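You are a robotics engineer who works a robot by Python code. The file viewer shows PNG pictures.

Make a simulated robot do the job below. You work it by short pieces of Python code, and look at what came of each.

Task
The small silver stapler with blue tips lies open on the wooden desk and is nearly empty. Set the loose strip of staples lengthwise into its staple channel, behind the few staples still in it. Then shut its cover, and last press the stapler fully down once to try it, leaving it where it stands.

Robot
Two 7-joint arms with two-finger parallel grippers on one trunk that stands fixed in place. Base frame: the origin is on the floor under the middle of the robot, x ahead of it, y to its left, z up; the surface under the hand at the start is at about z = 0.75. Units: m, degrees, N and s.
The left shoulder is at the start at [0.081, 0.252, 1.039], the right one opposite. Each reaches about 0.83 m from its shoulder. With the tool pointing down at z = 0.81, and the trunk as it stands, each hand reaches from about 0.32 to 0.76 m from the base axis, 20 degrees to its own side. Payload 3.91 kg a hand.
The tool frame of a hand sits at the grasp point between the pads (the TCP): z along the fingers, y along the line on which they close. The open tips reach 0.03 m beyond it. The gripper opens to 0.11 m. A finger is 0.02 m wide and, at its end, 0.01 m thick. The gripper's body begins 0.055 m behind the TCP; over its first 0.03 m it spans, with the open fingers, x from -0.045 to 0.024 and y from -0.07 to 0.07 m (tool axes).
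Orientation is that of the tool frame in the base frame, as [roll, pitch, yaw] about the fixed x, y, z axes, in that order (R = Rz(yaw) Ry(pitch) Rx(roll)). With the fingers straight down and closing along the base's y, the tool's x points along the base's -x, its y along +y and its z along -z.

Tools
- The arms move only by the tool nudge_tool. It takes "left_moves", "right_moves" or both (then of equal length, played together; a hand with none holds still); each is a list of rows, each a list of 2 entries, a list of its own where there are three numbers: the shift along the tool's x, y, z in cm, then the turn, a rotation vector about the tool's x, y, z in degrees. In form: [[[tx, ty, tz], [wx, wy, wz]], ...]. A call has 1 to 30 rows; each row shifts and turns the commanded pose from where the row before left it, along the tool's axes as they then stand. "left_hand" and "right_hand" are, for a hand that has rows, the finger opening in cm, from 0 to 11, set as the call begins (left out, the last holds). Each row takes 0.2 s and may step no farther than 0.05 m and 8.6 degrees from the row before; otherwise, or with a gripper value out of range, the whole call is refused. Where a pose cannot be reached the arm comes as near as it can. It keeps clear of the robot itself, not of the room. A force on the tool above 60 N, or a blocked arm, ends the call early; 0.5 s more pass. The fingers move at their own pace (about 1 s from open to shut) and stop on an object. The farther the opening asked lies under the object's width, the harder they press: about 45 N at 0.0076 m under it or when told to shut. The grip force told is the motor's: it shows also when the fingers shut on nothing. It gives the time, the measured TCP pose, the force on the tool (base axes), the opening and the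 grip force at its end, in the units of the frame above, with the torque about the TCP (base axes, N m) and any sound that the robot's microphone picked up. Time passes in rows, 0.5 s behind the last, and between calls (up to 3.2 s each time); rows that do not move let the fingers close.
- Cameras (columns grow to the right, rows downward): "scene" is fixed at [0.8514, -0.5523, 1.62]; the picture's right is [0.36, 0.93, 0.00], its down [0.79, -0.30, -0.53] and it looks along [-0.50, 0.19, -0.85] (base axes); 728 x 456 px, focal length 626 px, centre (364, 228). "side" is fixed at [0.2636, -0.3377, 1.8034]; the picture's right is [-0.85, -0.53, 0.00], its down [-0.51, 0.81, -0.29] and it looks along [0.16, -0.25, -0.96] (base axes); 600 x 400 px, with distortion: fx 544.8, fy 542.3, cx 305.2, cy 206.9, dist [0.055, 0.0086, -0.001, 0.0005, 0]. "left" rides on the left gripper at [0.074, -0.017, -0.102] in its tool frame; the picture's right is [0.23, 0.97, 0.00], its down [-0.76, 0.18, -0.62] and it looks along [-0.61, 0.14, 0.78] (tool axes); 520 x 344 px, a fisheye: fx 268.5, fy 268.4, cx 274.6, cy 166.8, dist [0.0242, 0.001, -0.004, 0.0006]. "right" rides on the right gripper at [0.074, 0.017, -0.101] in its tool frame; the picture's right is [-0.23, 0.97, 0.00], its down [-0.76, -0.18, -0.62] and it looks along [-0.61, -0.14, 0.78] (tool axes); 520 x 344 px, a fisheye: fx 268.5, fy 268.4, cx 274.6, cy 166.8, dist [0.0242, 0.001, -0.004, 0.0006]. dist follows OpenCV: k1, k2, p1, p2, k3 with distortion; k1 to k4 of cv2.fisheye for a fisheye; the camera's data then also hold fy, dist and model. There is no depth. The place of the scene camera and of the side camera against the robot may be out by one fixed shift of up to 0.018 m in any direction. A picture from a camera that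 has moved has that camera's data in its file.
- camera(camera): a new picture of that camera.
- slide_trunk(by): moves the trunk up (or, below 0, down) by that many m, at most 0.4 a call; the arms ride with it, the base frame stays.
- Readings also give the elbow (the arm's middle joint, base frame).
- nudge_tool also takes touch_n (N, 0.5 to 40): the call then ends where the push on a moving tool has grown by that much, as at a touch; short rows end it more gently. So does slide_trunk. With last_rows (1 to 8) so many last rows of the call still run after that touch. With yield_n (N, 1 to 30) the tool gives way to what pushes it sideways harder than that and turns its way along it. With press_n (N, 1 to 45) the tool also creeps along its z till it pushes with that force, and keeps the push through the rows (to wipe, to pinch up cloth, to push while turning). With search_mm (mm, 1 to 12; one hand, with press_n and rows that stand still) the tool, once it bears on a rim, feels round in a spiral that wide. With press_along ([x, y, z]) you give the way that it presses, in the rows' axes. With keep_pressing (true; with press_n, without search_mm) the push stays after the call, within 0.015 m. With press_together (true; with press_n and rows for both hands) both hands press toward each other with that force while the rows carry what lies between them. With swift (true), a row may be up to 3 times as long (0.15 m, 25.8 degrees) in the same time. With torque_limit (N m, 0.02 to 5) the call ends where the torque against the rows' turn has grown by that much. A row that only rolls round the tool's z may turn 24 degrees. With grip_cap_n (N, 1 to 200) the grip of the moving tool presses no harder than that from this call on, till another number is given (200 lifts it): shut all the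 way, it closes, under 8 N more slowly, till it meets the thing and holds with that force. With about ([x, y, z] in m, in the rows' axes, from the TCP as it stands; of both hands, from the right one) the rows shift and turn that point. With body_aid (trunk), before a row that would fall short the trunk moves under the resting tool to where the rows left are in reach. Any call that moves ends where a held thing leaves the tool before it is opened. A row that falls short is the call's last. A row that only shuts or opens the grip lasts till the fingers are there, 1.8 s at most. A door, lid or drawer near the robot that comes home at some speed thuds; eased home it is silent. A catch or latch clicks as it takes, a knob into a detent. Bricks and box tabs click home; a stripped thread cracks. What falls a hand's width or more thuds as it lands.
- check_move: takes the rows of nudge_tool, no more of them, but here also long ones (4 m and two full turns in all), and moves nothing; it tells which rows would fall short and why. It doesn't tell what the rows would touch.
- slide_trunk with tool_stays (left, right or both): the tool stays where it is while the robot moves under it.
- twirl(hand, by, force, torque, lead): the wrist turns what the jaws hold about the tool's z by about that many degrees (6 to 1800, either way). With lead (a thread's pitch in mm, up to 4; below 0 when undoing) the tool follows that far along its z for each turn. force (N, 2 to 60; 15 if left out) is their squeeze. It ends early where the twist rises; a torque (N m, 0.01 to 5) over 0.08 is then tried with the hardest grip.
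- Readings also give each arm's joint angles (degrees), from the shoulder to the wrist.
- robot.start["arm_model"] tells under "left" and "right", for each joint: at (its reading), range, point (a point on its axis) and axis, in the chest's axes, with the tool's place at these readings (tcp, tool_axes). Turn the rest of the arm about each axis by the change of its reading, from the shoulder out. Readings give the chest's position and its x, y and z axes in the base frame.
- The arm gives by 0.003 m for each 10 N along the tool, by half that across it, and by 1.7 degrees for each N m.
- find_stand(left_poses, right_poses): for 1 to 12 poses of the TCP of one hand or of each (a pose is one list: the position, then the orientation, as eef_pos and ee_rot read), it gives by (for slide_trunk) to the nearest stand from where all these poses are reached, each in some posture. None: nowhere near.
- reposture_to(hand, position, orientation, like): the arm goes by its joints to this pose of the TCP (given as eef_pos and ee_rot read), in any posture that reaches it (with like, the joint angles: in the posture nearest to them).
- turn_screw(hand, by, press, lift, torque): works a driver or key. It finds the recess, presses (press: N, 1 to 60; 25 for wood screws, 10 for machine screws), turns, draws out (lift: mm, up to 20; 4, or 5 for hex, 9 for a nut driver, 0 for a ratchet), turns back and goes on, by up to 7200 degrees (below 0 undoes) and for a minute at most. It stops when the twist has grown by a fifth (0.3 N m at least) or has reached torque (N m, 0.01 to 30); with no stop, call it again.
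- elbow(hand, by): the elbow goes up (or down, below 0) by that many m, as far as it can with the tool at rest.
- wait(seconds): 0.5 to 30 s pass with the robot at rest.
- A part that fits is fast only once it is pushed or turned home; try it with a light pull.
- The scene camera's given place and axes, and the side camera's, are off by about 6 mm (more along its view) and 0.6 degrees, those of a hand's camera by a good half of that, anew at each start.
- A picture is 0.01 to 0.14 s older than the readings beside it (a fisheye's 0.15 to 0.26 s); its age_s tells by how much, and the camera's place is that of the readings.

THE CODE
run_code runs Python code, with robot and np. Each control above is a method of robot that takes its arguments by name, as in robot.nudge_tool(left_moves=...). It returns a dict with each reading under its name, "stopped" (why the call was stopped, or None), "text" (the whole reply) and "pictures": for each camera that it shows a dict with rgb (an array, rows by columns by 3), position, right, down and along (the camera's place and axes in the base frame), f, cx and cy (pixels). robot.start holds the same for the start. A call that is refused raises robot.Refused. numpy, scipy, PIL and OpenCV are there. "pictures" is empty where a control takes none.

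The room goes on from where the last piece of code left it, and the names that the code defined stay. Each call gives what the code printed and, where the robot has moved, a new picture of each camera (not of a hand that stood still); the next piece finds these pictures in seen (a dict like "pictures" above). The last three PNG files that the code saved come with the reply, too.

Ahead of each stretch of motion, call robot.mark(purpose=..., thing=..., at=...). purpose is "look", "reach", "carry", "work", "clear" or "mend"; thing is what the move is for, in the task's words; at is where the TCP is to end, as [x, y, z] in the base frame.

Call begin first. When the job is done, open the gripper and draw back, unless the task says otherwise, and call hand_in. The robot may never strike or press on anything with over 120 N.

Request:
begin()

```text
The code runs in /workdir/runs/start0.
time: 0.0
left_eef_pos: [0.3177, 0.1904, 0.6135]
left_ee_rot: [-180.0, 0.0, -180.0]
left_contact_force: [-0.2, 0.3, 0.9]
left_moment: [0.0, 0.02, 0.02]
left_grip_width: 0.1098
left_grip_force: 0.0
left_joint angles: [34.8, 32.0, -37.8, 127.1, 26.6, -105.5, 49.6]
left_elbow: [0.1111, 0.4128, 0.7455]
right_eef_pos: [0.3847, -0.412, 0.9945]
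right_ee_rot: [179.9, -0.1, -180.0]
right_contact_force: [1.5, -0.6, 0.2]
right_moment: [0.01, 0.01, 0.0]
right_grip_width: 0.11
right_grip_force: 0.0
right_joint angles: [30.2, 110.2, 18.4, 119.8, -65.3, 92.1, -145.9]
right_elbow: [0.1168, -0.5634, 1.1585]
trunk travel left (down, up): [-0.3, 0.214]
chest position: [0.0635, 0.0002, 1.05]
chest axes: [[0.8328, 0.0002, -0.5536], [-0.0002, 1.0, 0.0], [0.5536, 0.0001, 0.8328]]
at 0 s; pictures: scene, right, left, side
```

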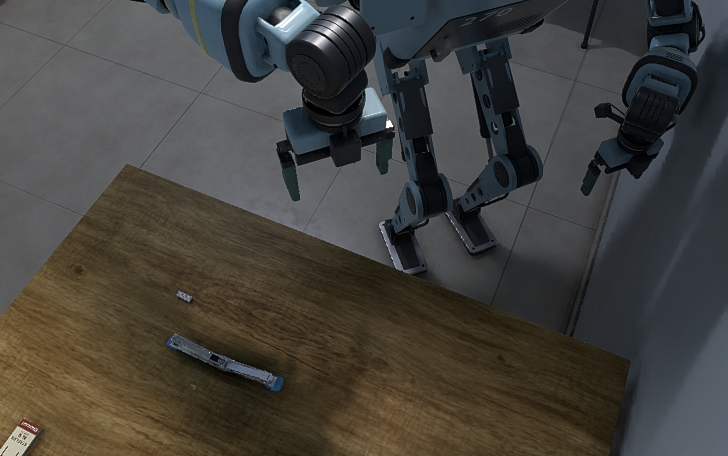

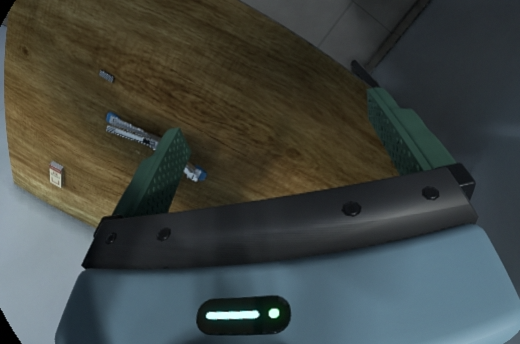

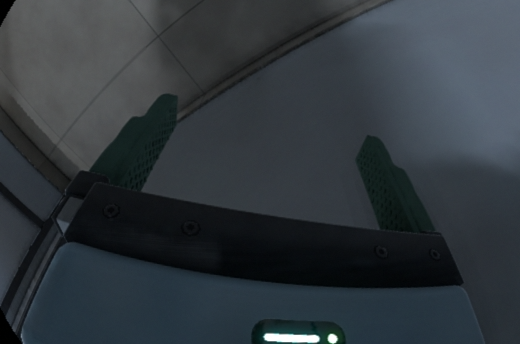

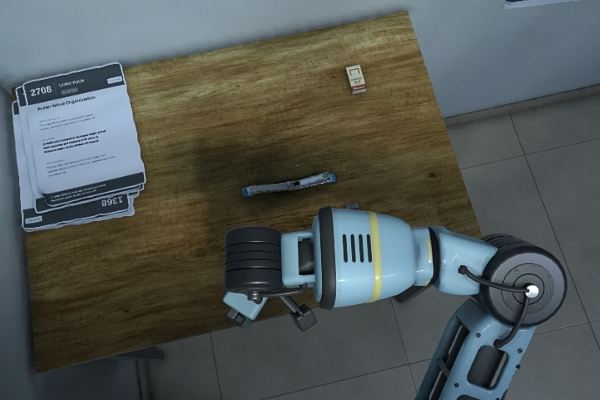

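```python
import cv2, numpy as np
from PIL import Image
S=robot.start
print(S.keys())
for k,v in S['pictures'].items():
    print(k,{a:(b if a!='rgb' else b.shape) for a,b in v.items()})
print(S['arm_model'])
def crop(p,box,s,name):
    im=Image.fromarray(p['rgb'] if isinstance(p,dict) else p).crop(box)
    im=im.resize((im.width*s,im.height*s),Image.BICUBIC); im.save(name)
crop(S['pictures']['scene'],(150,270,310,410),7,'a.png')
crop(S['pictures']['side'],(230,150,380,230),7,'b.png')
crop(S['pictures']['right'],(80,50,220,200),7,'c.png')
```

```text
dict_keys(['stopped', 'text', 'time', 'left_eef_pos', 'left_ee_rot', 'left_contact_force', 'left_moment', 'left_grip_width', 'left_grip_force', 'left_joint angles', 'left_elbow', 'right_eef_pos', 'right_ee_rot', 'right_contact_force', 'right_moment', 'right_grip_width', 'right_grip_force', 'right_joint angles', 'right_elbow', 'trunk travel left (down, up)', 'chest position', 'chest axes', 'pictures', 'arm_model'])
scene {'position': array([ 0.8514, -0.5523,  1.62  ]), 'right': array([0.3581, 0.9337, 0.    ]), 'down': array([ 0.7915, -0.3036, -0.5304]), 'along': array([-0.4952,  0.19  , -0.8477]), 'f': 626.4, 'cx': 364.0, 'cy': 228.0, 'age_s': 0.1, 'rgb': (456, 728, 3)}
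right {'position': array([ 0.3106, -0.3945,  1.0958]), 'right': array([ 0.2261,  0.9741, -0.001 ]), 'down': array([ 0.7613, -0.1761,  0.624 ]), 'along': array([ 0.6077, -0.1419, -0.7814]), 'f': 268.5, 'cx': 274.6, 'cy': 166.8, 'fy': 268.4, 'dist': array([ 0.0242,  0.001 , -0.004 ,  0.0006]), 'model': 'fisheye', 'age_s': 0.183, 'rgb': (344, 520, 3)}
left {'position': array([0.2427, 0.1731, 0.716 ]), 'right': array([-2.267e-01,  9.740e-01, -9.000e-04]), 'down': array([0.7618, 0.178 , 0.6228]), 'along': array([ 0.6068,  0.1406, -0.7823]), 'f': 268.5, 'cx': 274.6, 'cy': 166.8, 'fy': 268.4, 'dist': array([ 0.0242,  0.001 , -0.004 ,  0.0006]), 'model': 'fisheye', 'age_s': 0.177, 'rgb': (344, 520, 3)}
side {'position': array([ 0.2636, -0.3377,  1.8034]), 'right': array([-0.8459, -0.5334,  0.    ]), 'down': array([-0.5102,  0.8092, -0.2914]), 'along': array([ 0.1554, -0.2465, -0.9566]), 'f': 544.8, 'cx': 305.2, 'cy': 206.9, 'fy': 542.3, 'dist': array([ 0.055 ,  0.0086, -0.001 ,  0.0005,  0.    ]), 'model': 'radial', 'age_s': 0.095, 'rgb': (400, 600, 3)}
{'left': {'at': [34.8, 31.97, -37.78, 127.13, 26.57, -105.46, 49.61], 'range': [[-66.0, 170.0], [-23.0, 147.0], [-147.0, 147.0], [2.0, 144.0], [-164.0, 164.0], [-115.0, 115.0], [-172.0, 172.0]], 'point': [[0.02, 0.182, 0.0], [0.02, 0.252, 0.0], [0.0683, 0.3049, -0.0695], [0.2062, 0.4126, -0.2263], [0.2695, 0.3437, -0.1838], [0.3473, 0.1904, -0.0652], [0.3778, 0.1904, -0.111]], 'axis': [[0.0, -1.0, 0.0], [0.8211, 0.0, 0.5708], [-0.4842, -0.5294, 0.6966], [-0.2643, -0.6705, -0.6933], [-0.3726, 0.734, -0.5678], [-0.6343, -0.6481, -0.4215], [-0.5535, 0.0001, 0.8328]], 'slides': [False, False, False, False, False, False, False], 'tcp': [0.4525, 0.1904, -0.2234], 'tool_axes': [[-0.8328, -0.0001, -0.5535], [-0.0001, 1.0, -0.0001], [0.5535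, -0.0001, -0.8328]]}, 'right': {'at': [30.21, 110.16, 18.38, 119.81, -65.32, 92.07, -145.88], 'range': [[-66.0, 170.0], [-23.0, 147.0], [-147.0, 147.0], [2.0, 144.0], [-164.0, 164.0], [-115.0, 115.0], [-172.0, 172.0]], 'point': [[0.02, -0.182, 0.0], [0.02, -0.252, 0.0], [0.0027, -0.3457, 0.0297], [-0.0176, -0.5612, 0.1211], [0.0537, -0.5288, 0.1878], [0.1933, -0.4117, 0.2898], [0.2238, -0.4116, 0.244]], 'axis': [[0.0, -1.0, 0.0], [-0.8642, 0.0, -0.5031], [-0.1734, -0.9387, 0.2978], [-0.7207, 0.327, 0.6112], [0.6686, 0.5609, 0.4882], [-0.4674, 0.8276, -0.3108], [0.5539, 0.0001, -0.8326]], 'slides': [False, False, False, False, False, False, False], 'tcp': [0.2986, -0.4116, 0.1316], 'tool_axes': [[-0.8326, -0.0005, -0.5539], [-0.0005, 1.0, -0.0001], [0.5539, 0.0001, -0.8326]]}}
at 0 s; pictures: a.png, b.png, c.png
```

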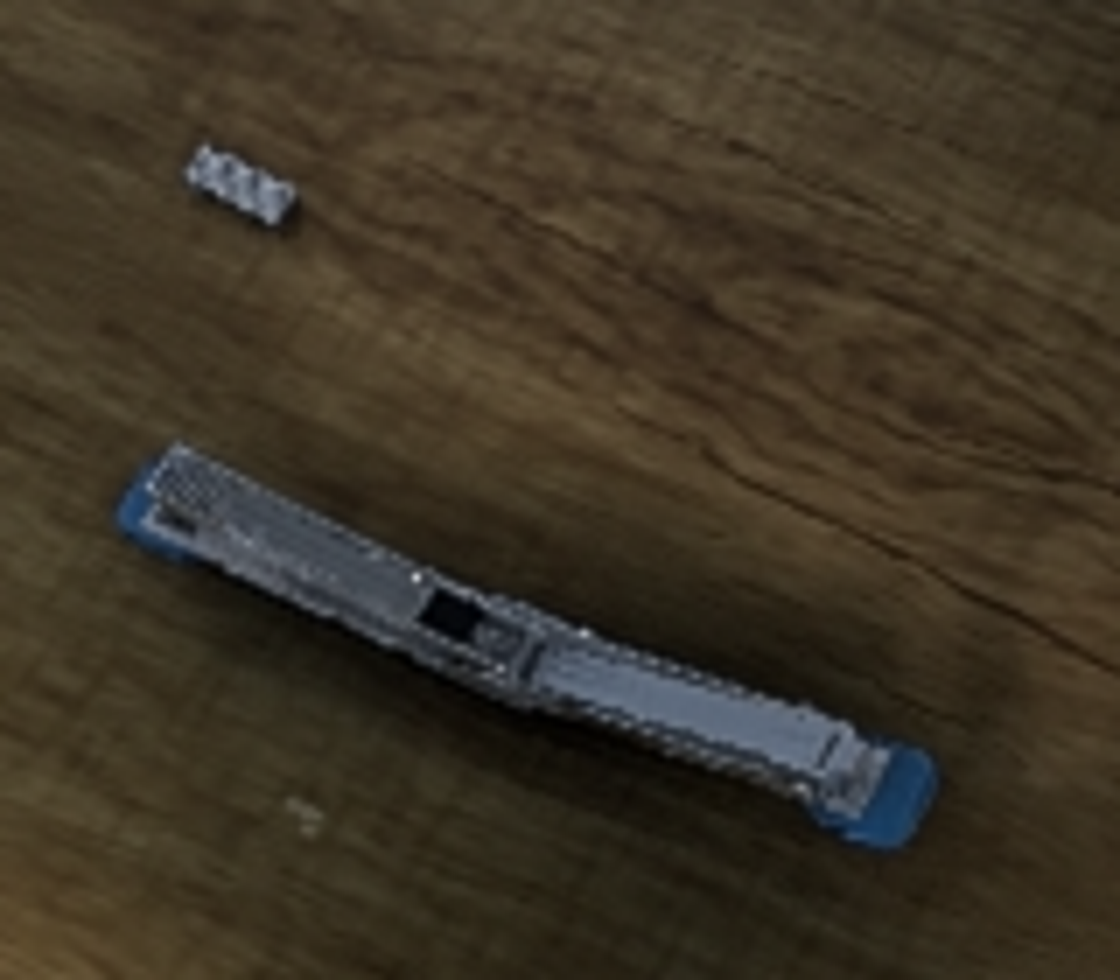

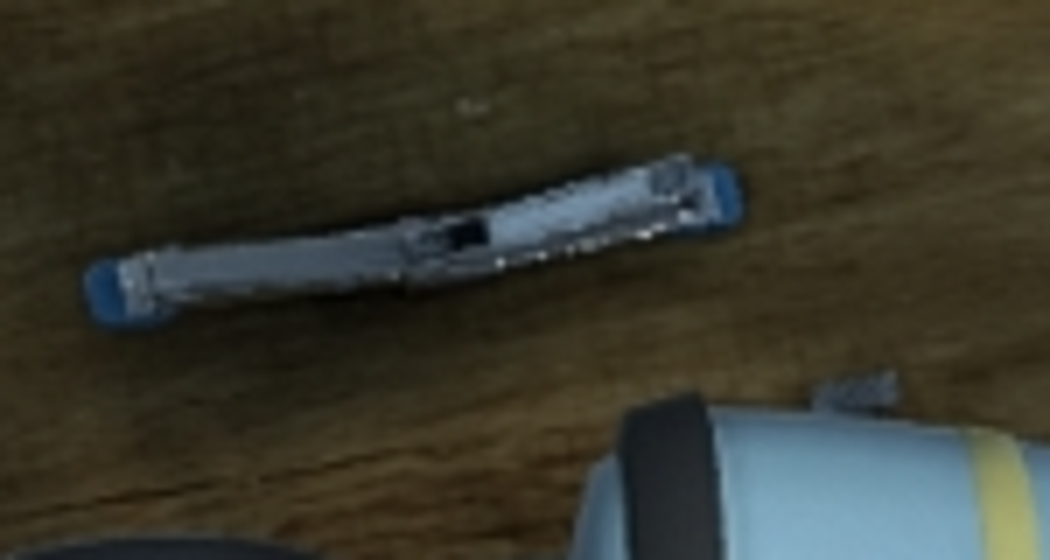

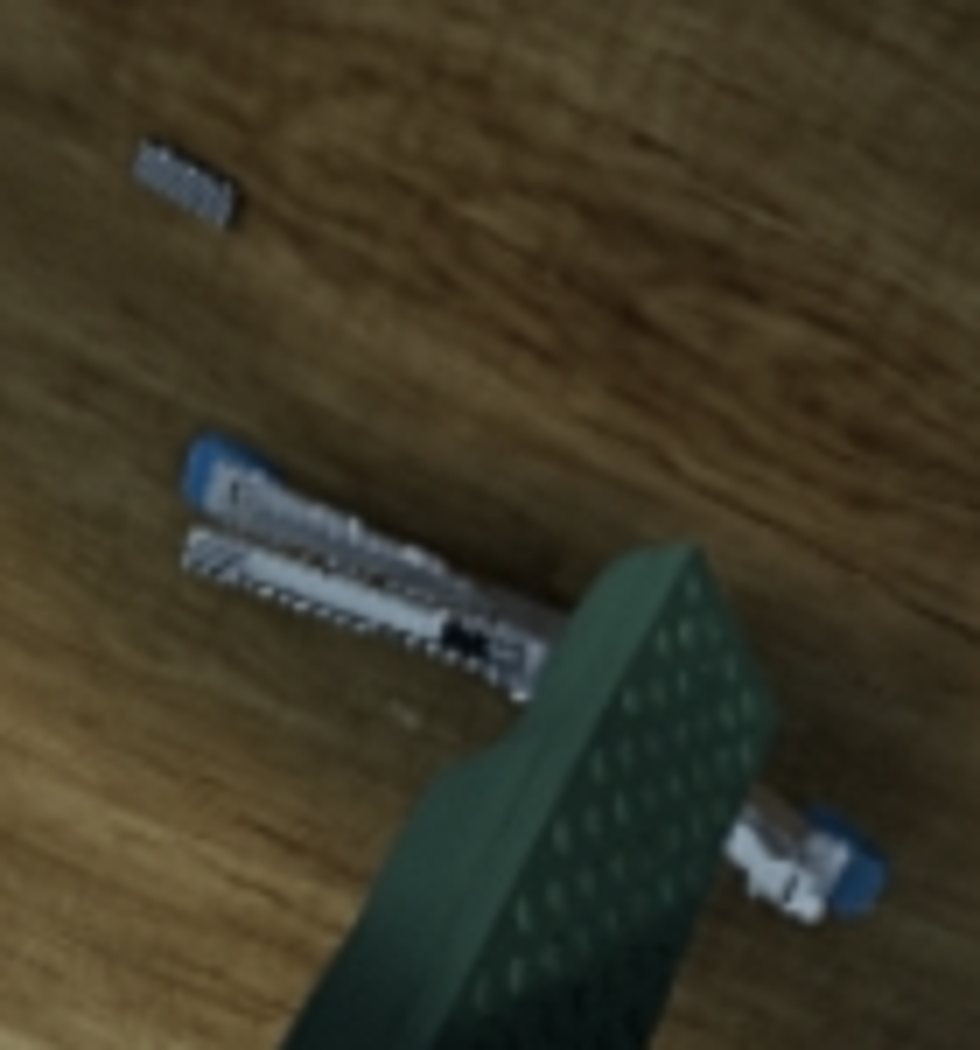

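```python
from scipy.spatial.transform import Rotation as Rot
def ray(p,u,v):
    m=p.get('model')
    fx=p['f'];fy=p.get('fy',fx)
    K=np.array([[fx,0,p['cx']],[0,fy,p['cy']],[0,0,1.]])
    pt=np.array([[[u,v]]],float)
    if m=='fisheye': n=cv2.fisheye.undistortPoints(pt,K,np.array(p['dist'],float))[0,0]
    elif m=='radial': n=cv2.undistortPoints(pt,K,np.array(p['dist'],float))[0,0]
    else: n=np.array([(u-p['cx'])/fx,(v-p['cy'])/fy])
    d=n[0]*np.array(p['right'])+n[1]*np.array(p['down'])+np.array(p['along'])
    return np.array(p['position'],float),d/np.linalg.norm(d)
def proj(p,X):
    X=np.atleast_2d(np.array(X,float))-np.array(p['position'])
    c=np.stack([X@p['right'],X@p['down'],X@p['along']],1)
    m=p.get('model');fx=p['f'];fy=p.get('fy',fx)
    K=np.array([[fx,0,p['cx']],[0,fy,p['cy']],[0,0,1.]])
    if m=='fisheye': return cv2.fisheye.projectPoints(c[None],np.zeros(3),np.zeros(3),K,np.array(p['dist'],float))[0][0]
    if m=='radial': return cv2.projectPoints(c,np.zeros(3),np.zeros(3),K,np.array(p['dist'],float))[0][:,0]
    return np.stack([c[:,0]/c[:,2]*fx+p['cx'],c[:,1]/c[:,2]*fy+p['cy']],1)
def onz(p,u,v,z):
    o,d=ray(p,u,v); return o+d*(z-o[2])/d[2]
def tri(obs):
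    A=np.zeros((3,3));b=np.zeros(3);rs=[]
    for p,u,v in obs:
        o,d=ray(p,u,v);M=np.eye(3)-np.outer(d,d);A+=M;b+=M@o;rs.append((o,M))
    X=np.linalg.solve(A,b)
    return X,[round(float(np.linalg.norm(M@(X-o)))*1000,1) for o,M in rs]
np.set_printoptions(precision=4,suppress=True)
P0=S['pictures'];sc,sd,rt=P0['scene'],P0['side'],P0['right']
A_=lambda x,y:(sc,150+x/7-.5,270+y/7-.5)
B_=lambda x,y:(sd,230+x/7-.5,150+y/7-.5)
C_=lambda x,y:(rt,80+x/7-.5,50+y/7-.5)
pts={'strip':[A_(242,184),B_(858,390),C_(186,183)],
'pusher':[A_(451,614),B_(467,233),C_(466,638)],
'chanfront':[A_(163,468),B_(688,171),C_(192,548)],
'coverblue':[A_(908,795),B_(103,290),C_(862,875)],
'baseblue':[A_(133,510),B_(730,195),C_(200,470)],
'speck':[A_(306,815),B_(470,105),C_(403,712)]}
for k,o in pts.items():
    print(k,tri(o),'|',tri(o[:2])[0],tri([o[0],o[2]])[0],tri(o[1:])[0])
for k in ['strip','speck']:
    print(k,[onz(*o,0.75) for o in pts[k]])
```

```text
strip (array([ 0.356 , -0.6618,  0.7485]), [3.0, 1.5, 2.3]) | [ 0.3571 -0.6612  0.7483] [ 0.3557 -0.661   0.7482] [ 0.3554 -0.6632  0.7486]
pusher (array([ 0.4749, -0.6405,  0.7604]), [2.1, 1.0, 2.9]) | [ 0.476  -0.6395  0.7605] [ 0.4744 -0.6408  0.76  ] [ 0.4739 -0.6406  0.7624]
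chanfront (array([ 0.4285, -0.6867,  0.774 ]), [2.2, 1.2, 3.3]) | [ 0.4298 -0.6858  0.7733] [ 0.4278 -0.6873  0.7734] [ 0.4269 -0.6854  0.7779]
coverblue (array([ 0.5503, -0.5654,  0.776 ]), [3.4, 0.8, 3.1]) | [ 0.5512 -0.564   0.7766] [ 0.55   -0.5651  0.7757] [ 0.5503 -0.5674  0.7751]
baseblue (array([ 0.4202, -0.6985,  0.7439]), [2.1, 2.0, 3.3]) | [ 0.4205 -0.6982  0.7397] [ 0.4203 -0.6997  0.7438] [ 0.4173 -0.6935  0.7536]
speck (array([ 0.4987, -0.6803,  0.7442]), [2.6, 1.7, 4.1]) | [ 0.5003 -0.6788  0.7443] [ 0.4979 -0.681   0.7435] [ 0.4971 -0.68    0.7471]
strip [array([ 0.3589, -0.659 ,  0.75  ]), array([ 0.3565, -0.6627,  0.75  ]), array([ 0.3541, -0.6622,  0.75  ])]
speck [array([ 0.5028, -0.6774,  0.75  ]), array([ 0.4989, -0.6776,  0.75  ]), array([ 0.4932, -0.679 ,  0.75  ])]
at 0 s; pictures: none, as the robot has not moved
```

```python
def avg(cam,n=8):
    ps=[robot.camera(camera=cam)['pictures'][cam] for i in range(n)]
    p=dict(ps[-1]); st=np.stack([q['rgb'].astype(float) for q in ps])
    st=st*(st.mean()/st.mean(axis=(1,2,3),keepdims=True))
    p['rgb']=np.clip(st.mean(0),0,255).astype(np.uint8); p['f32']=st.mean(0); return p
sc=avg('scene');sd=avg('side');rt=avg('right')
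def ortho(p,c,ex,ey,w,h,res,gain=1.6):
    # image: right = ex, up = ey
    c=np.array(c,float);ex=np.array(ex,float);ey=np.array(ey,float)
    nx=int(w/res);ny=int(h/res)
    a=(np.arange(nx)-nx/2+.5)*res;b=-(np.arange(ny)-ny/2+.5)*res
    X=c+a[None,:,None]*ex+b[:,None,None]*ey
    uv=proj(p,X.reshape(-1,3)).reshape(ny,nx,2).astype(np.float32)
    im=cv2.remap(p['rgb'],uv[...,0],uv[...,1],cv2.INTER_CUBIC)
    return np.clip(im.astype(float)*gain,0,255).astype(np.uint8)
ims=[ortho(p,[0.356,-0.662,0.75],[1,0,0],[0,1,0],0.05,0.05,0.000125) for p in (sc,sd,rt)]
Image.fromarray(np.hstack(ims)).save('a.png')
u=np.array([np.cos(np.radians(45.5)),np.sin(np.radians(45.5)),0]);w=np.array([-u[1],u[0],0])
ims=[ortho(p,[0.485,-0.632,0.76],u,w,0.22,0.06,0.0002) for p in (sc,sd,rt)]
Image.fromarray(np.vstack(ims)).save('b.png')
crop(rt,(0,0,520,344),2,'c.png')
print(robot.camera(camera='right')['text'])
```

```text
taken
at 0 s; pictures: a.png, b.png, c.png
```

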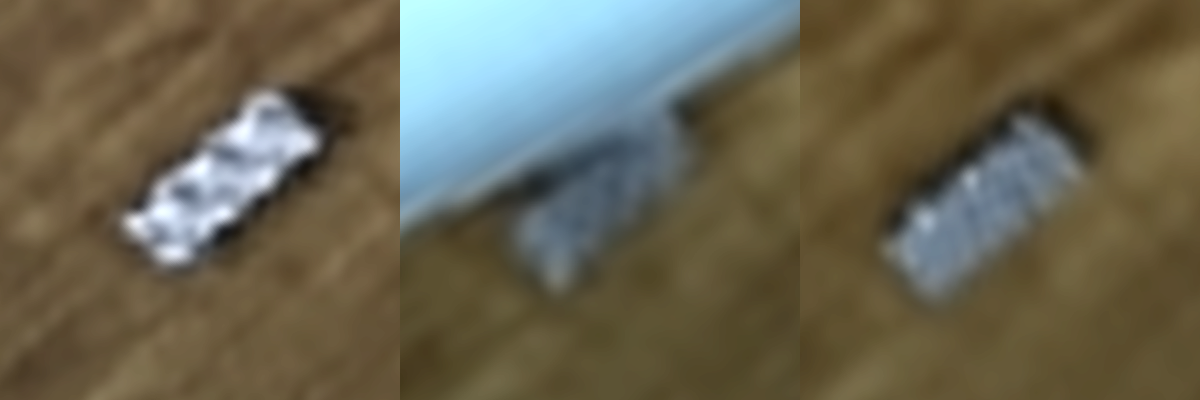

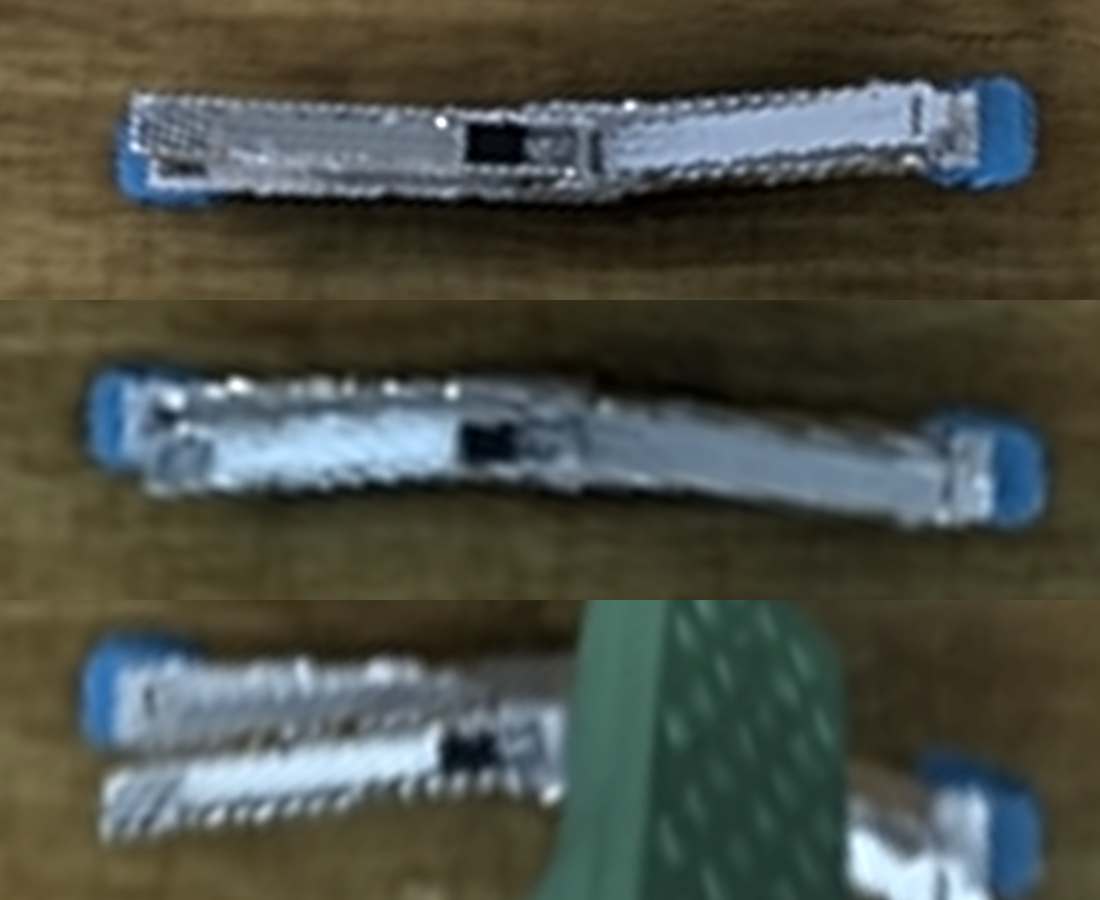

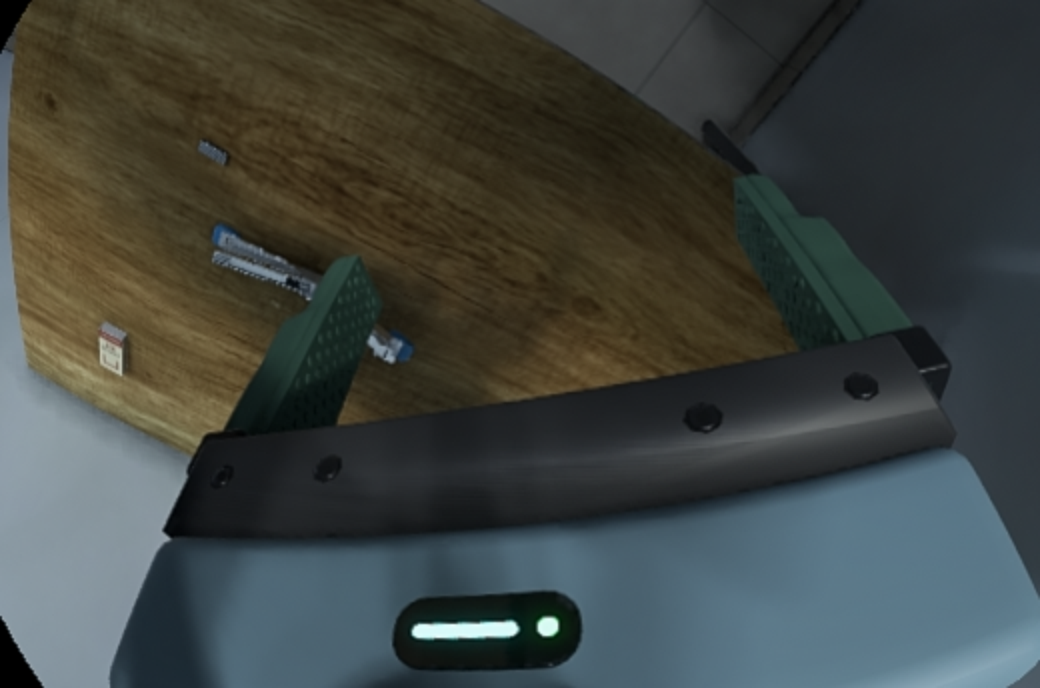

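```python
def Rdown(head,tilt=0.0):
    # head: azimuth (deg) of the direction the camera looks (-x tool); tilt>0: fingers point toward 'head'
    h=np.radians(head);f=np.array([np.cos(h),np.sin(h),0]);z=np.array([0,0,-1.])
    t=np.radians(tilt);zz=np.cos(t)*z+np.sin(t)*f;xx=-(np.cos(t)*f-np.sin(t)*z)
    return np.stack([xx,np.cross(zz,xx),zz],1)
def eul(R): return Rot.from_matrix(R).as_euler('xyz',degrees=True)
def Rof(r): return Rot.from_euler('xyz',r['right_ee_rot'],degrees=True).as_matrix()
cmdP=np.array(S['right_eef_pos']);cmdR=Rof(S)
def rows_from(P,R,way):
    rows=[]
    for p,r in way:
        rows.append([list(map(float,R.T@(np.array(p)-P)*100)),list(map(float,Rot.from_matrix(R.T@r).as_rotvec(degrees=True)))])
        P=np.array(p);R=r
    return rows
def interp(P,R,P1,R1,n,ease=False):
    rv=Rot.from_matrix(R.T@R1).as_rotvec();out=[]
    for i in range(1,n+1):
        s=i/n
        if ease: s=0.5*s+0.5*(3*s*s-2*s**3)
        out.append((P+(np.array(P1)-P)*s,R@Rot.from_rotvec(rv*s).as_matrix()))
    return out
for head in (44,-136):
    way=interp(cmdP,cmdR,[0.356,-0.662,0.85],Rdown(head),6)+[([0.356,-0.662,0.778],Rdown(head)),([0.356,-0.662,0.83],Rdown(head)),([0.452,-0.662,0.80],Rdown(head,-12)),([0.55,-0.565,0.80],Rdown(head)),([0.49,-0.63,0.88],Rdown(head)),([0.43,-0.69,0.79],Rdown(head))]
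    r=robot.check_move(right_moves=rows_from(cmdP,cmdR,way));print(head,r['text'])
AM=S['arm_model']['right']
def fk(q,r):
    T=np.eye(4)
    for i in range(7):
        a=np.array(AM['axis'][i]);a=a/np.linalg.norm(a);p=np.array(AM['point'][i])
        Rr=Rot.from_rotvec(a*np.radians(q[i]-AM['at'][i])).as_matrix()
        M=np.eye(4);M[:3,:3]=Rr;M[:3,3]=p-Rr@p;T=T@M
    C=np.array(r['chest axes']).T;c=np.array(r['chest position'])
    return c+C@(T[:3,:3]@np.array(AM['tcp'])+T[:3,3]),C@T[:3,:3]@np.array(AM['tool_axes']).T
print(fk(S['right_joint angles'],S))
from scipy.optimize import least_squares
def ik(P,R,q0,r):
    lo=np.array(AM['range'])[:,0];hi=np.array(AM['range'])[:,1]
    def f(q):
        p,Rr=fk(q,r);return np.r_[(p-P)*1000,Rot.from_matrix(Rr.T@R).as_rotvec(degrees=True)*5,(q-q0)*0.02]
    s=least_squares(f,np.clip(q0,lo+.1,hi-.1),bounds=(lo,hi));return s.x,np.linalg.norm(s.fun[:6])
for head in (44,-136):
    q=np.array(S['right_joint angles'])
    way=interp(cmdP,cmdR,[0.356,-0.662,0.85],Rdown(head),6)+[([0.356,-0.662,0.778],Rdown(head)),([0.452,-0.662,0.80],Rdown(head,-12 if head>0 else 12)),([0.55,-0.565,0.80],Rdown(head)),([0.49,-0.63,0.88],Rdown(head)),([0.43,-0.69,0.79],Rdown(head))]
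    for p,R in way:
        q,e=ik(np.array(p),R,q,S);print(head,np.round(p,3),np.round(q),round(e,2))
```

```text
44 right hand would fall short: row 3, 4, 5, 6, 7, 8, 9, 10, 11, 12 (row 3: joint 6, 7 at its end (1 is at the shoulder); short by 0.042 m and 6.0 degrees; another posture of the arm reaches the last pose; with body_aid the robot looks for a place from which the rows are in reach)
-136 every row is in reach
(array([ 0.3851, -0.4113,  0.9945]), array([[-1.    , -0.001 , -0.0001],
       [-0.0011,  1.    , -0.0005],
       [ 0.0001, -0.0005, -1.    ]]))
44 [ 0.38  -0.454  0.97 ] [  37.   98.   14.  118.  -74.  101. -157.] 0.01
44 [ 0.375 -0.495  0.946] [  34.   83.   23.  115.  -86.  114. -170.] 0.01
44 [ 0.37  -0.537  0.922] [  22.   82.   32.  117.  -90.  113. -172.] 50.01
44 [ 0.366 -0.579  0.898] [ -66.   84.  107.  120.  -92.   99. -172.] 103.4
44 [ 0.361 -0.62   0.874] [ -66.   82.  100.  122. -100.   93. -172.] 152.97
44 [ 0.356 -0.662  0.85 ] [ -66.   80.   89.  124. -113.   84. -172.] 198.48
44 [ 0.356 -0.662  0.778] [ -66.   82.   73.  119. -126.   67. -172.] 181.09
44 [ 0.452 -0.662  0.8  ] [ -12.  147.  -33.  104.  -98.    5. -172.] 130.84
44 [ 0.55  -0.565  0.8  ] [ -11.  142.   -9.  102.  -90.   20. -172.] 130.69
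44 [ 0.49 -0.63  0.88] [   1.  147.  -32.  109.  -98.    3. -172.] 155.25
44 [ 0.43 -0.69  0.79] [ -28.  147.  -45.   68. -146.  -53. -114.] 0.02
-136 [ 0.38  -0.454  0.97 ] [  42.  104.    5.  118.  -71.   95. -129.] 0.01
-136 [ 0.375 -0.495  0.946] [  52.  109.  -15.  115.  -71.   87. -116.] 0.01
-136 [ 0.37  -0.537  0.922] [  54.  112.  -25.  111.  -71.   80. -102.] 0.0
-136 [ 0.366 -0.579  0.898] [ 53. 113. -31. 105. -71.  75. -87.] 0.0
-136 [ 0.361 -0.62   0.874] [ 51. 113. -36.  98. -70.  71. -72.] 0.0
-136 [ 0.356 -0.662  0.85 ] [ 48. 110. -37.  90. -69.  69. -57.] 0.0
-136 [ 0.356 -0.662  0.778] [ 44. 104. -40.  89. -74.  62. -55.] 0.0
-136 [ 0.452 -0.662  0.8  ] [  83.   74.  -44.   71. -111.   99.  -52.] 0.02
-136 [ 0.55  -0.565  0.8  ] [  90.   60.  -43.   67. -111.   99.  -45.] 0.0
-136 [ 0.49 -0.63  0.88] [  93.   71.  -40.   70. -106.  106.  -52.] 0.0
-136 [ 0.43 -0.69  0.79] [ 77.  82. -45.  68. -95.  86. -60.] 0.01
at 0 s; pictures: scene, side
```

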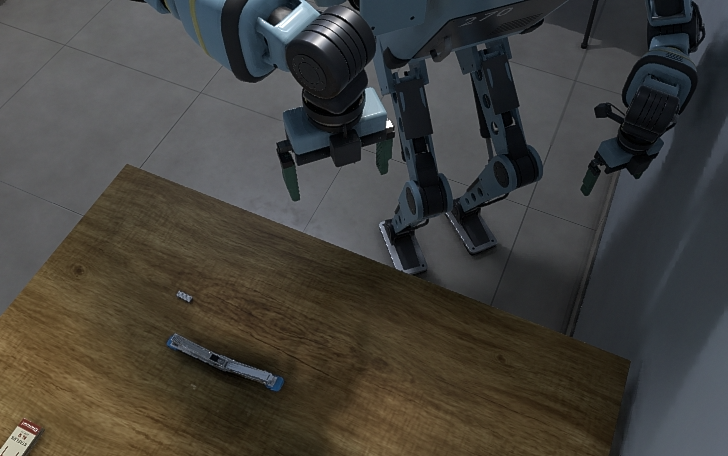

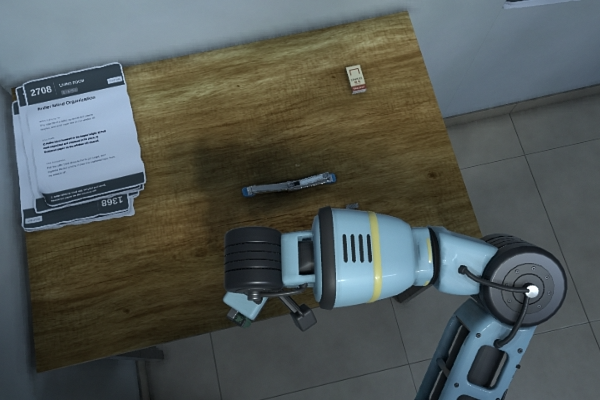

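```python
LOG=[dict(r=S,pic=rt,P=np.array(S['right_eef_pos']),R=Rof(S))]
last=S
def cur(): return np.array(last['right_eef_pos']),Rof(last)
def show(r):
    print('stopped:',r['stopped'],'| t',r['time'],'pos',r['right_eef_pos'],'rot',r['right_ee_rot'],'F',r['right_contact_force'],'M',r['right_moment'],'w',r['right_grip_width'],'gf',r['right_grip_force'],'q',r['right_joint angles'])
    for l in r['text'].split('\n'):
        if not l.startswith(('left_','right_','time','chest','trunk')): print('  >',l)
def go(way,frm=None,**kw):
    global last
    P,R=frm if frm is not None else cur()
    r=robot.nudge_tool(right_moves=rows_from(P,R,way),**kw);last=r;show(r);return r
def snap(n=6):
    p=avg('right',n);P,R=cur();LOG.append(dict(r=last,pic=p,P=P,R=R));print('snap',len(LOG)-1);return p
P,R=cur()
P1=np.array([0.425,-0.59,0.855]);R1=Rdown(-118)
way=interp(P,R,P1,R1,17,ease=False)
print(robot.check_move(right_moves=rows_from(P,R,way))['text'])
robot.mark(purpose='reach',thing='loose strip of staples',at=[0.356,-0.662,0.778])
r=go(way,right_hand=3.0)
p=snap()
crop(p,(0,0,520,344),2,'a.png')
```

```text
every row is in reach
stopped: None | t 3.9 pos [0.4258, -0.5906, 0.8546] rot [179.8, -0.3, 62.0] F [-0.5, 0.3, -0.1] M [0.02, -0.01, 0.0] w 0.0297 gf 0.0 q [23.8, 100.1, 0.6, 93.3, -80.4, 79.9, -58.6]
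  > right joints allow a turn about the tool's z of: [270.0, -110.0]
snap 1
at 4 s; pictures: scene, right, side, a.png
```

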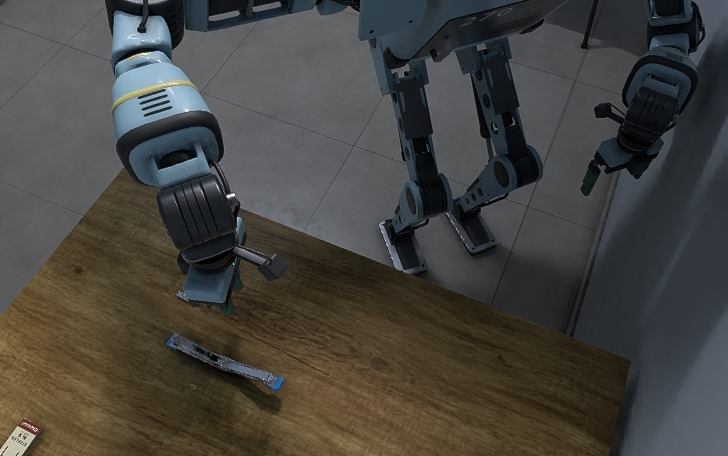

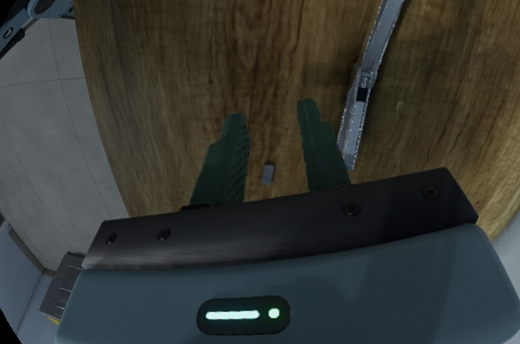

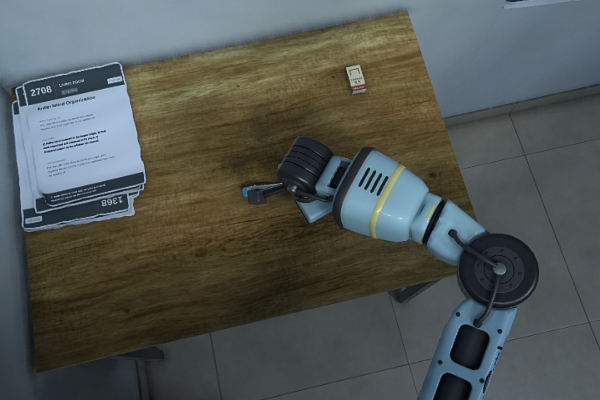

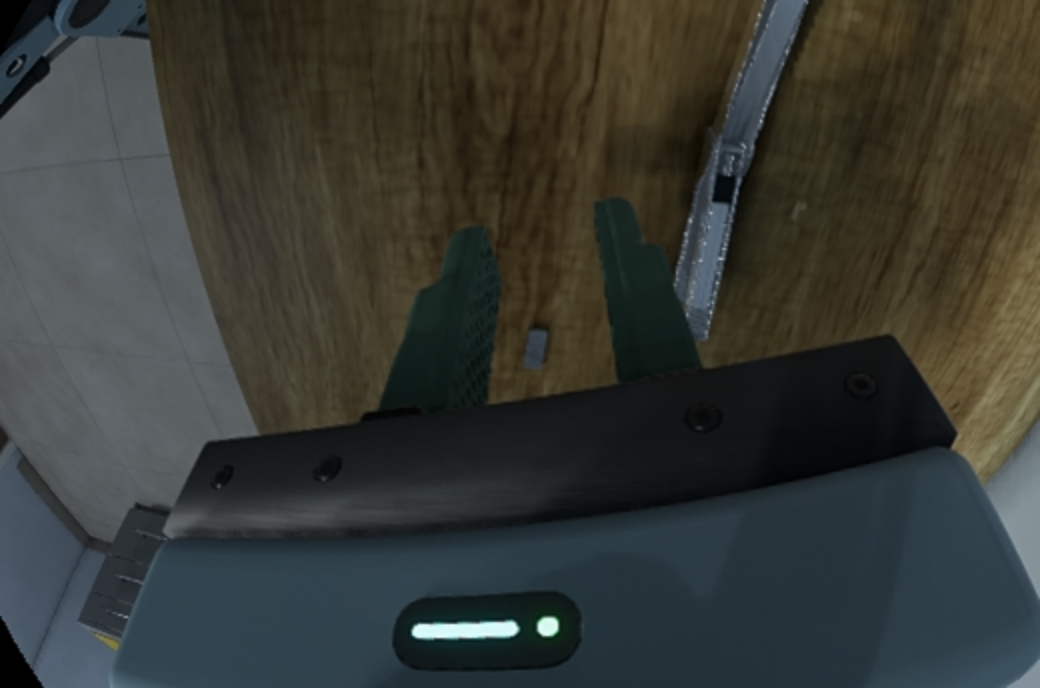

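```python
def cropg(p,box,s,name,g=1.7,gam=0.8):
    a=p['f32'] if isinstance(p,dict) and 'f32' in p else (p['rgb'] if isinstance(p,dict) else p).astype(float)
    a=a[box[1]:box[3],box[0]:box[2]].astype(np.float32)
    a=cv2.resize(a,None,fx=s,fy=s,interpolation=cv2.INTER_CUBIC)
    a=np.clip((np.clip(a,0,255)/255*g)**gam*255,0,255).astype(np.uint8)
    if name: Image.fromarray(a).save(name)
    return a
p1=LOG[1]['pic']
cropg(p1,(325,55,395,180),9,'a.png',1.4)
cropg(p1,(195,85,355,210),7,'b.png',2.2)
sc1=avg('scene');cropg(sc1,(155,320,295,420),8,'c.png',1.4)
print({k:v for k,v in p1.items() if k not in('rgb','f32')})
P,R=cur();print(R.T@(p1['position']-P),R.T@p1['right'],R.T@p1['down'],R.T@p1['along'])
P,R=LOG[0]['P'],LOG[0]['R'];print(R.T@(rt['position']-P),R.T@rt['right'],R.T@rt['down'],R.T@rt['along'])
```

```text
{'position': array([ 0.4751, -0.5327,  0.9555]), 'right': array([ 0.7526, -0.6585,  0.0028]), 'down': array([-0.5171, -0.5884,  0.6216]), 'along': array([-0.4077, -0.4692, -0.7834]), 'f': 268.5, 'cx': 274.6, 'cy': 166.8, 'fy': 268.4, 'dist': array([ 0.0242,  0.001 , -0.004 ,  0.0006]), 'model': 'fisheye', 'age_s': 0.163}
[ 0.0748  0.0167 -0.1005] [-0.2281  0.9737 -0.0006] [-0.759  -0.1782 -0.6262] [-0.6098 -0.1424  0.7797]
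[ 0.0743  0.0177 -0.1011] [-0.2261  0.9741  0.0023] [-0.7602 -0.175  -0.6256] [-0.6091 -0.1433  0.7801]
at 4 s; pictures: a.png, b.png, c.png
```

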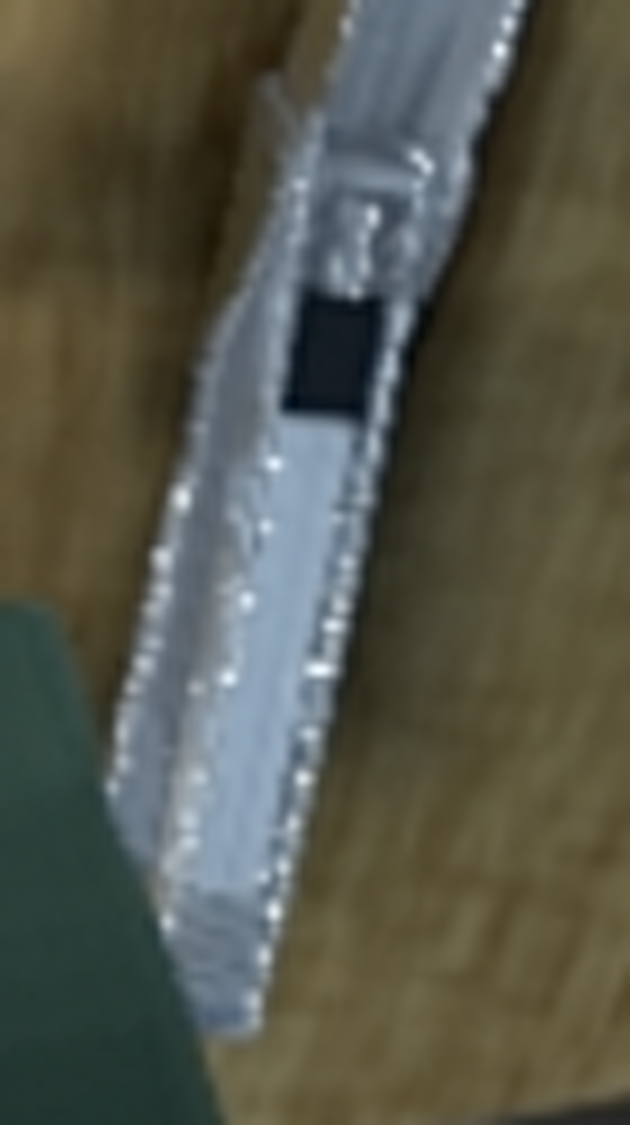

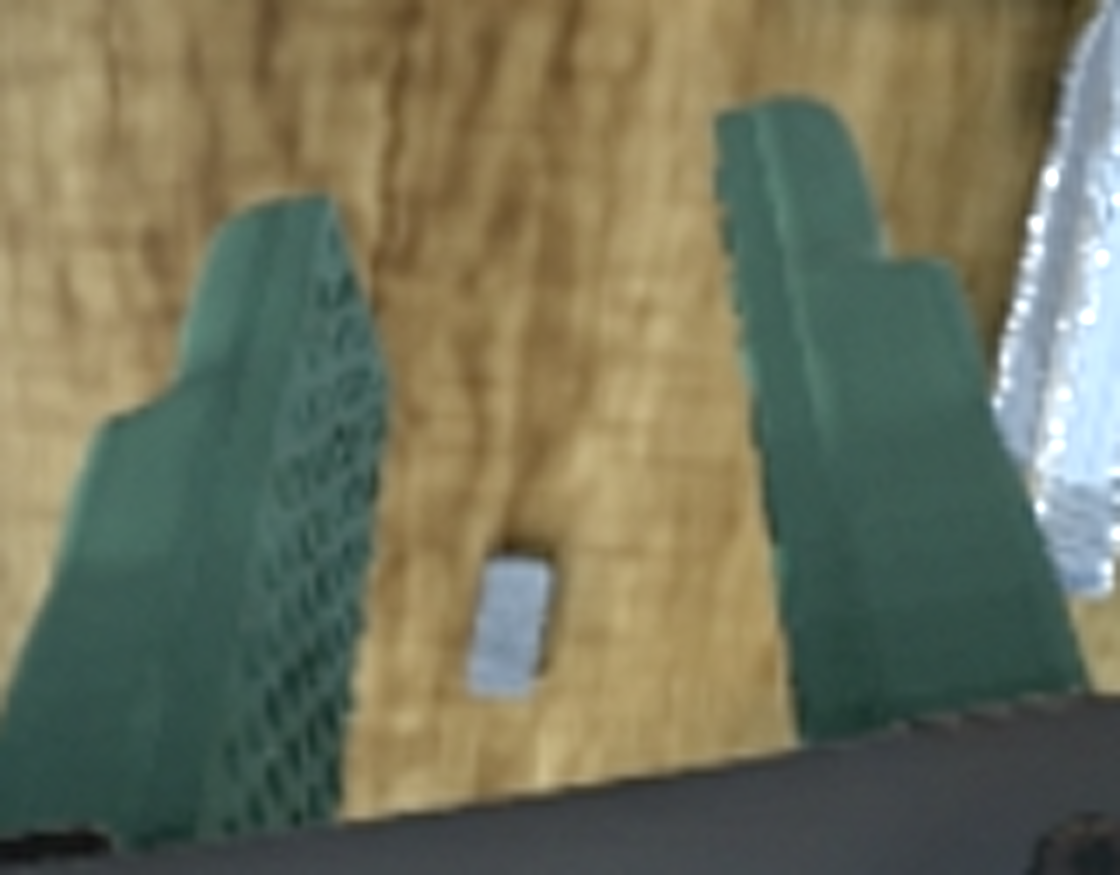

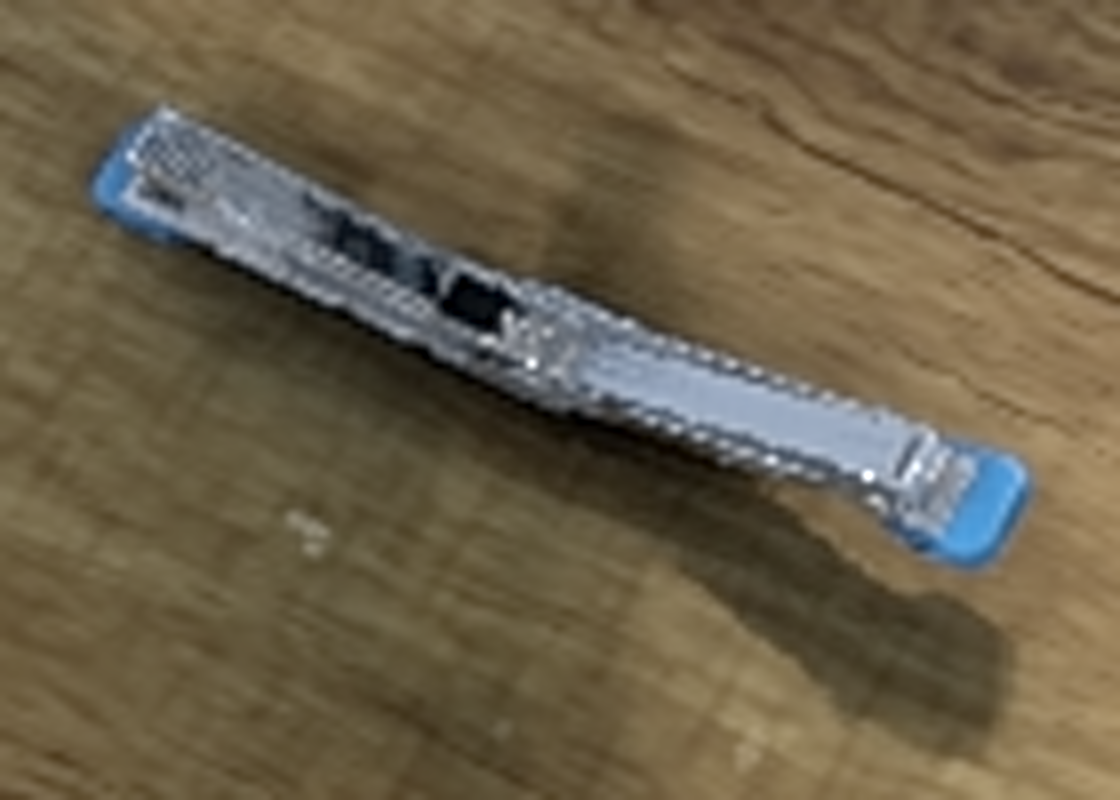

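```python
def mkR(p): 
    M=np.stack([p['right'],p['down'],p['along']],1);U,_,V=np.linalg.svd(M);return U@V
# nominal mount (tool frame), mean of readings
Rm0=Rot.from_matrix([L['R'].T@mkR(L['pic']) for L in LOG]).mean().as_matrix()
tm0=np.array([0.0743,0.0172,-0.1012])
print(Rm0)
def camT(Rm,tm): 
    p={k:v for k,v in rt.items() if k not in('rgb','f32')};p.update(position=tm,right=Rm[:,0],down=Rm[:,1],along=Rm[:,2]);return p
ct=camT(Rm0,tm0)
for w_ in (0.11,0.0297):
    print(w_,proj(ct,[[0.01,-w_/2,0.03],[-0.01,-w_/2,0.03],[0.01,w_/2,0.03],[-0.01,w_/2,0.03]]).round(1))
a=cropg(LOG[0]['pic'],(150,115,205,170),10,None,2.0);b=cropg(LOG[0]['pic'],(350,75,405,130),10,None,2.0)
c=cropg(p1,(210,100,265,155),10,None,2.5);d=cropg(p1,(280,85,335,140),10,None,2.5)
Image.fromarray(np.vstack([np.hstack([a,b]),np.hstack([c,d])])).save('a.png')
ims=[ortho(p,[0.45,-0.6,0.745],[1,0,0],[0,1,0],0.4,0.4,0.0008,1.8) for p in (sc,sd,rt,p1)]
Image.fromarray(np.vstack([np.hstack(ims[:2]),np.hstack(ims[2:])])).save('b.png')
```

```text
[[-0.2271 -0.7596 -0.6094]
 [ 0.9739 -0.1766 -0.1428]
 [ 0.0009 -0.6259  0.7799]]
0.11 [[180.5 132.1]
 [193.4 158.3]
 [369.9  93. ]
 [371.2 124.1]]
0.0297 [[244.7 116.8]
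 [254.4 145.8]
 [297.7 105.8]
 [304.  136.2]]
at 4 s; pictures: a.png, b.png
```

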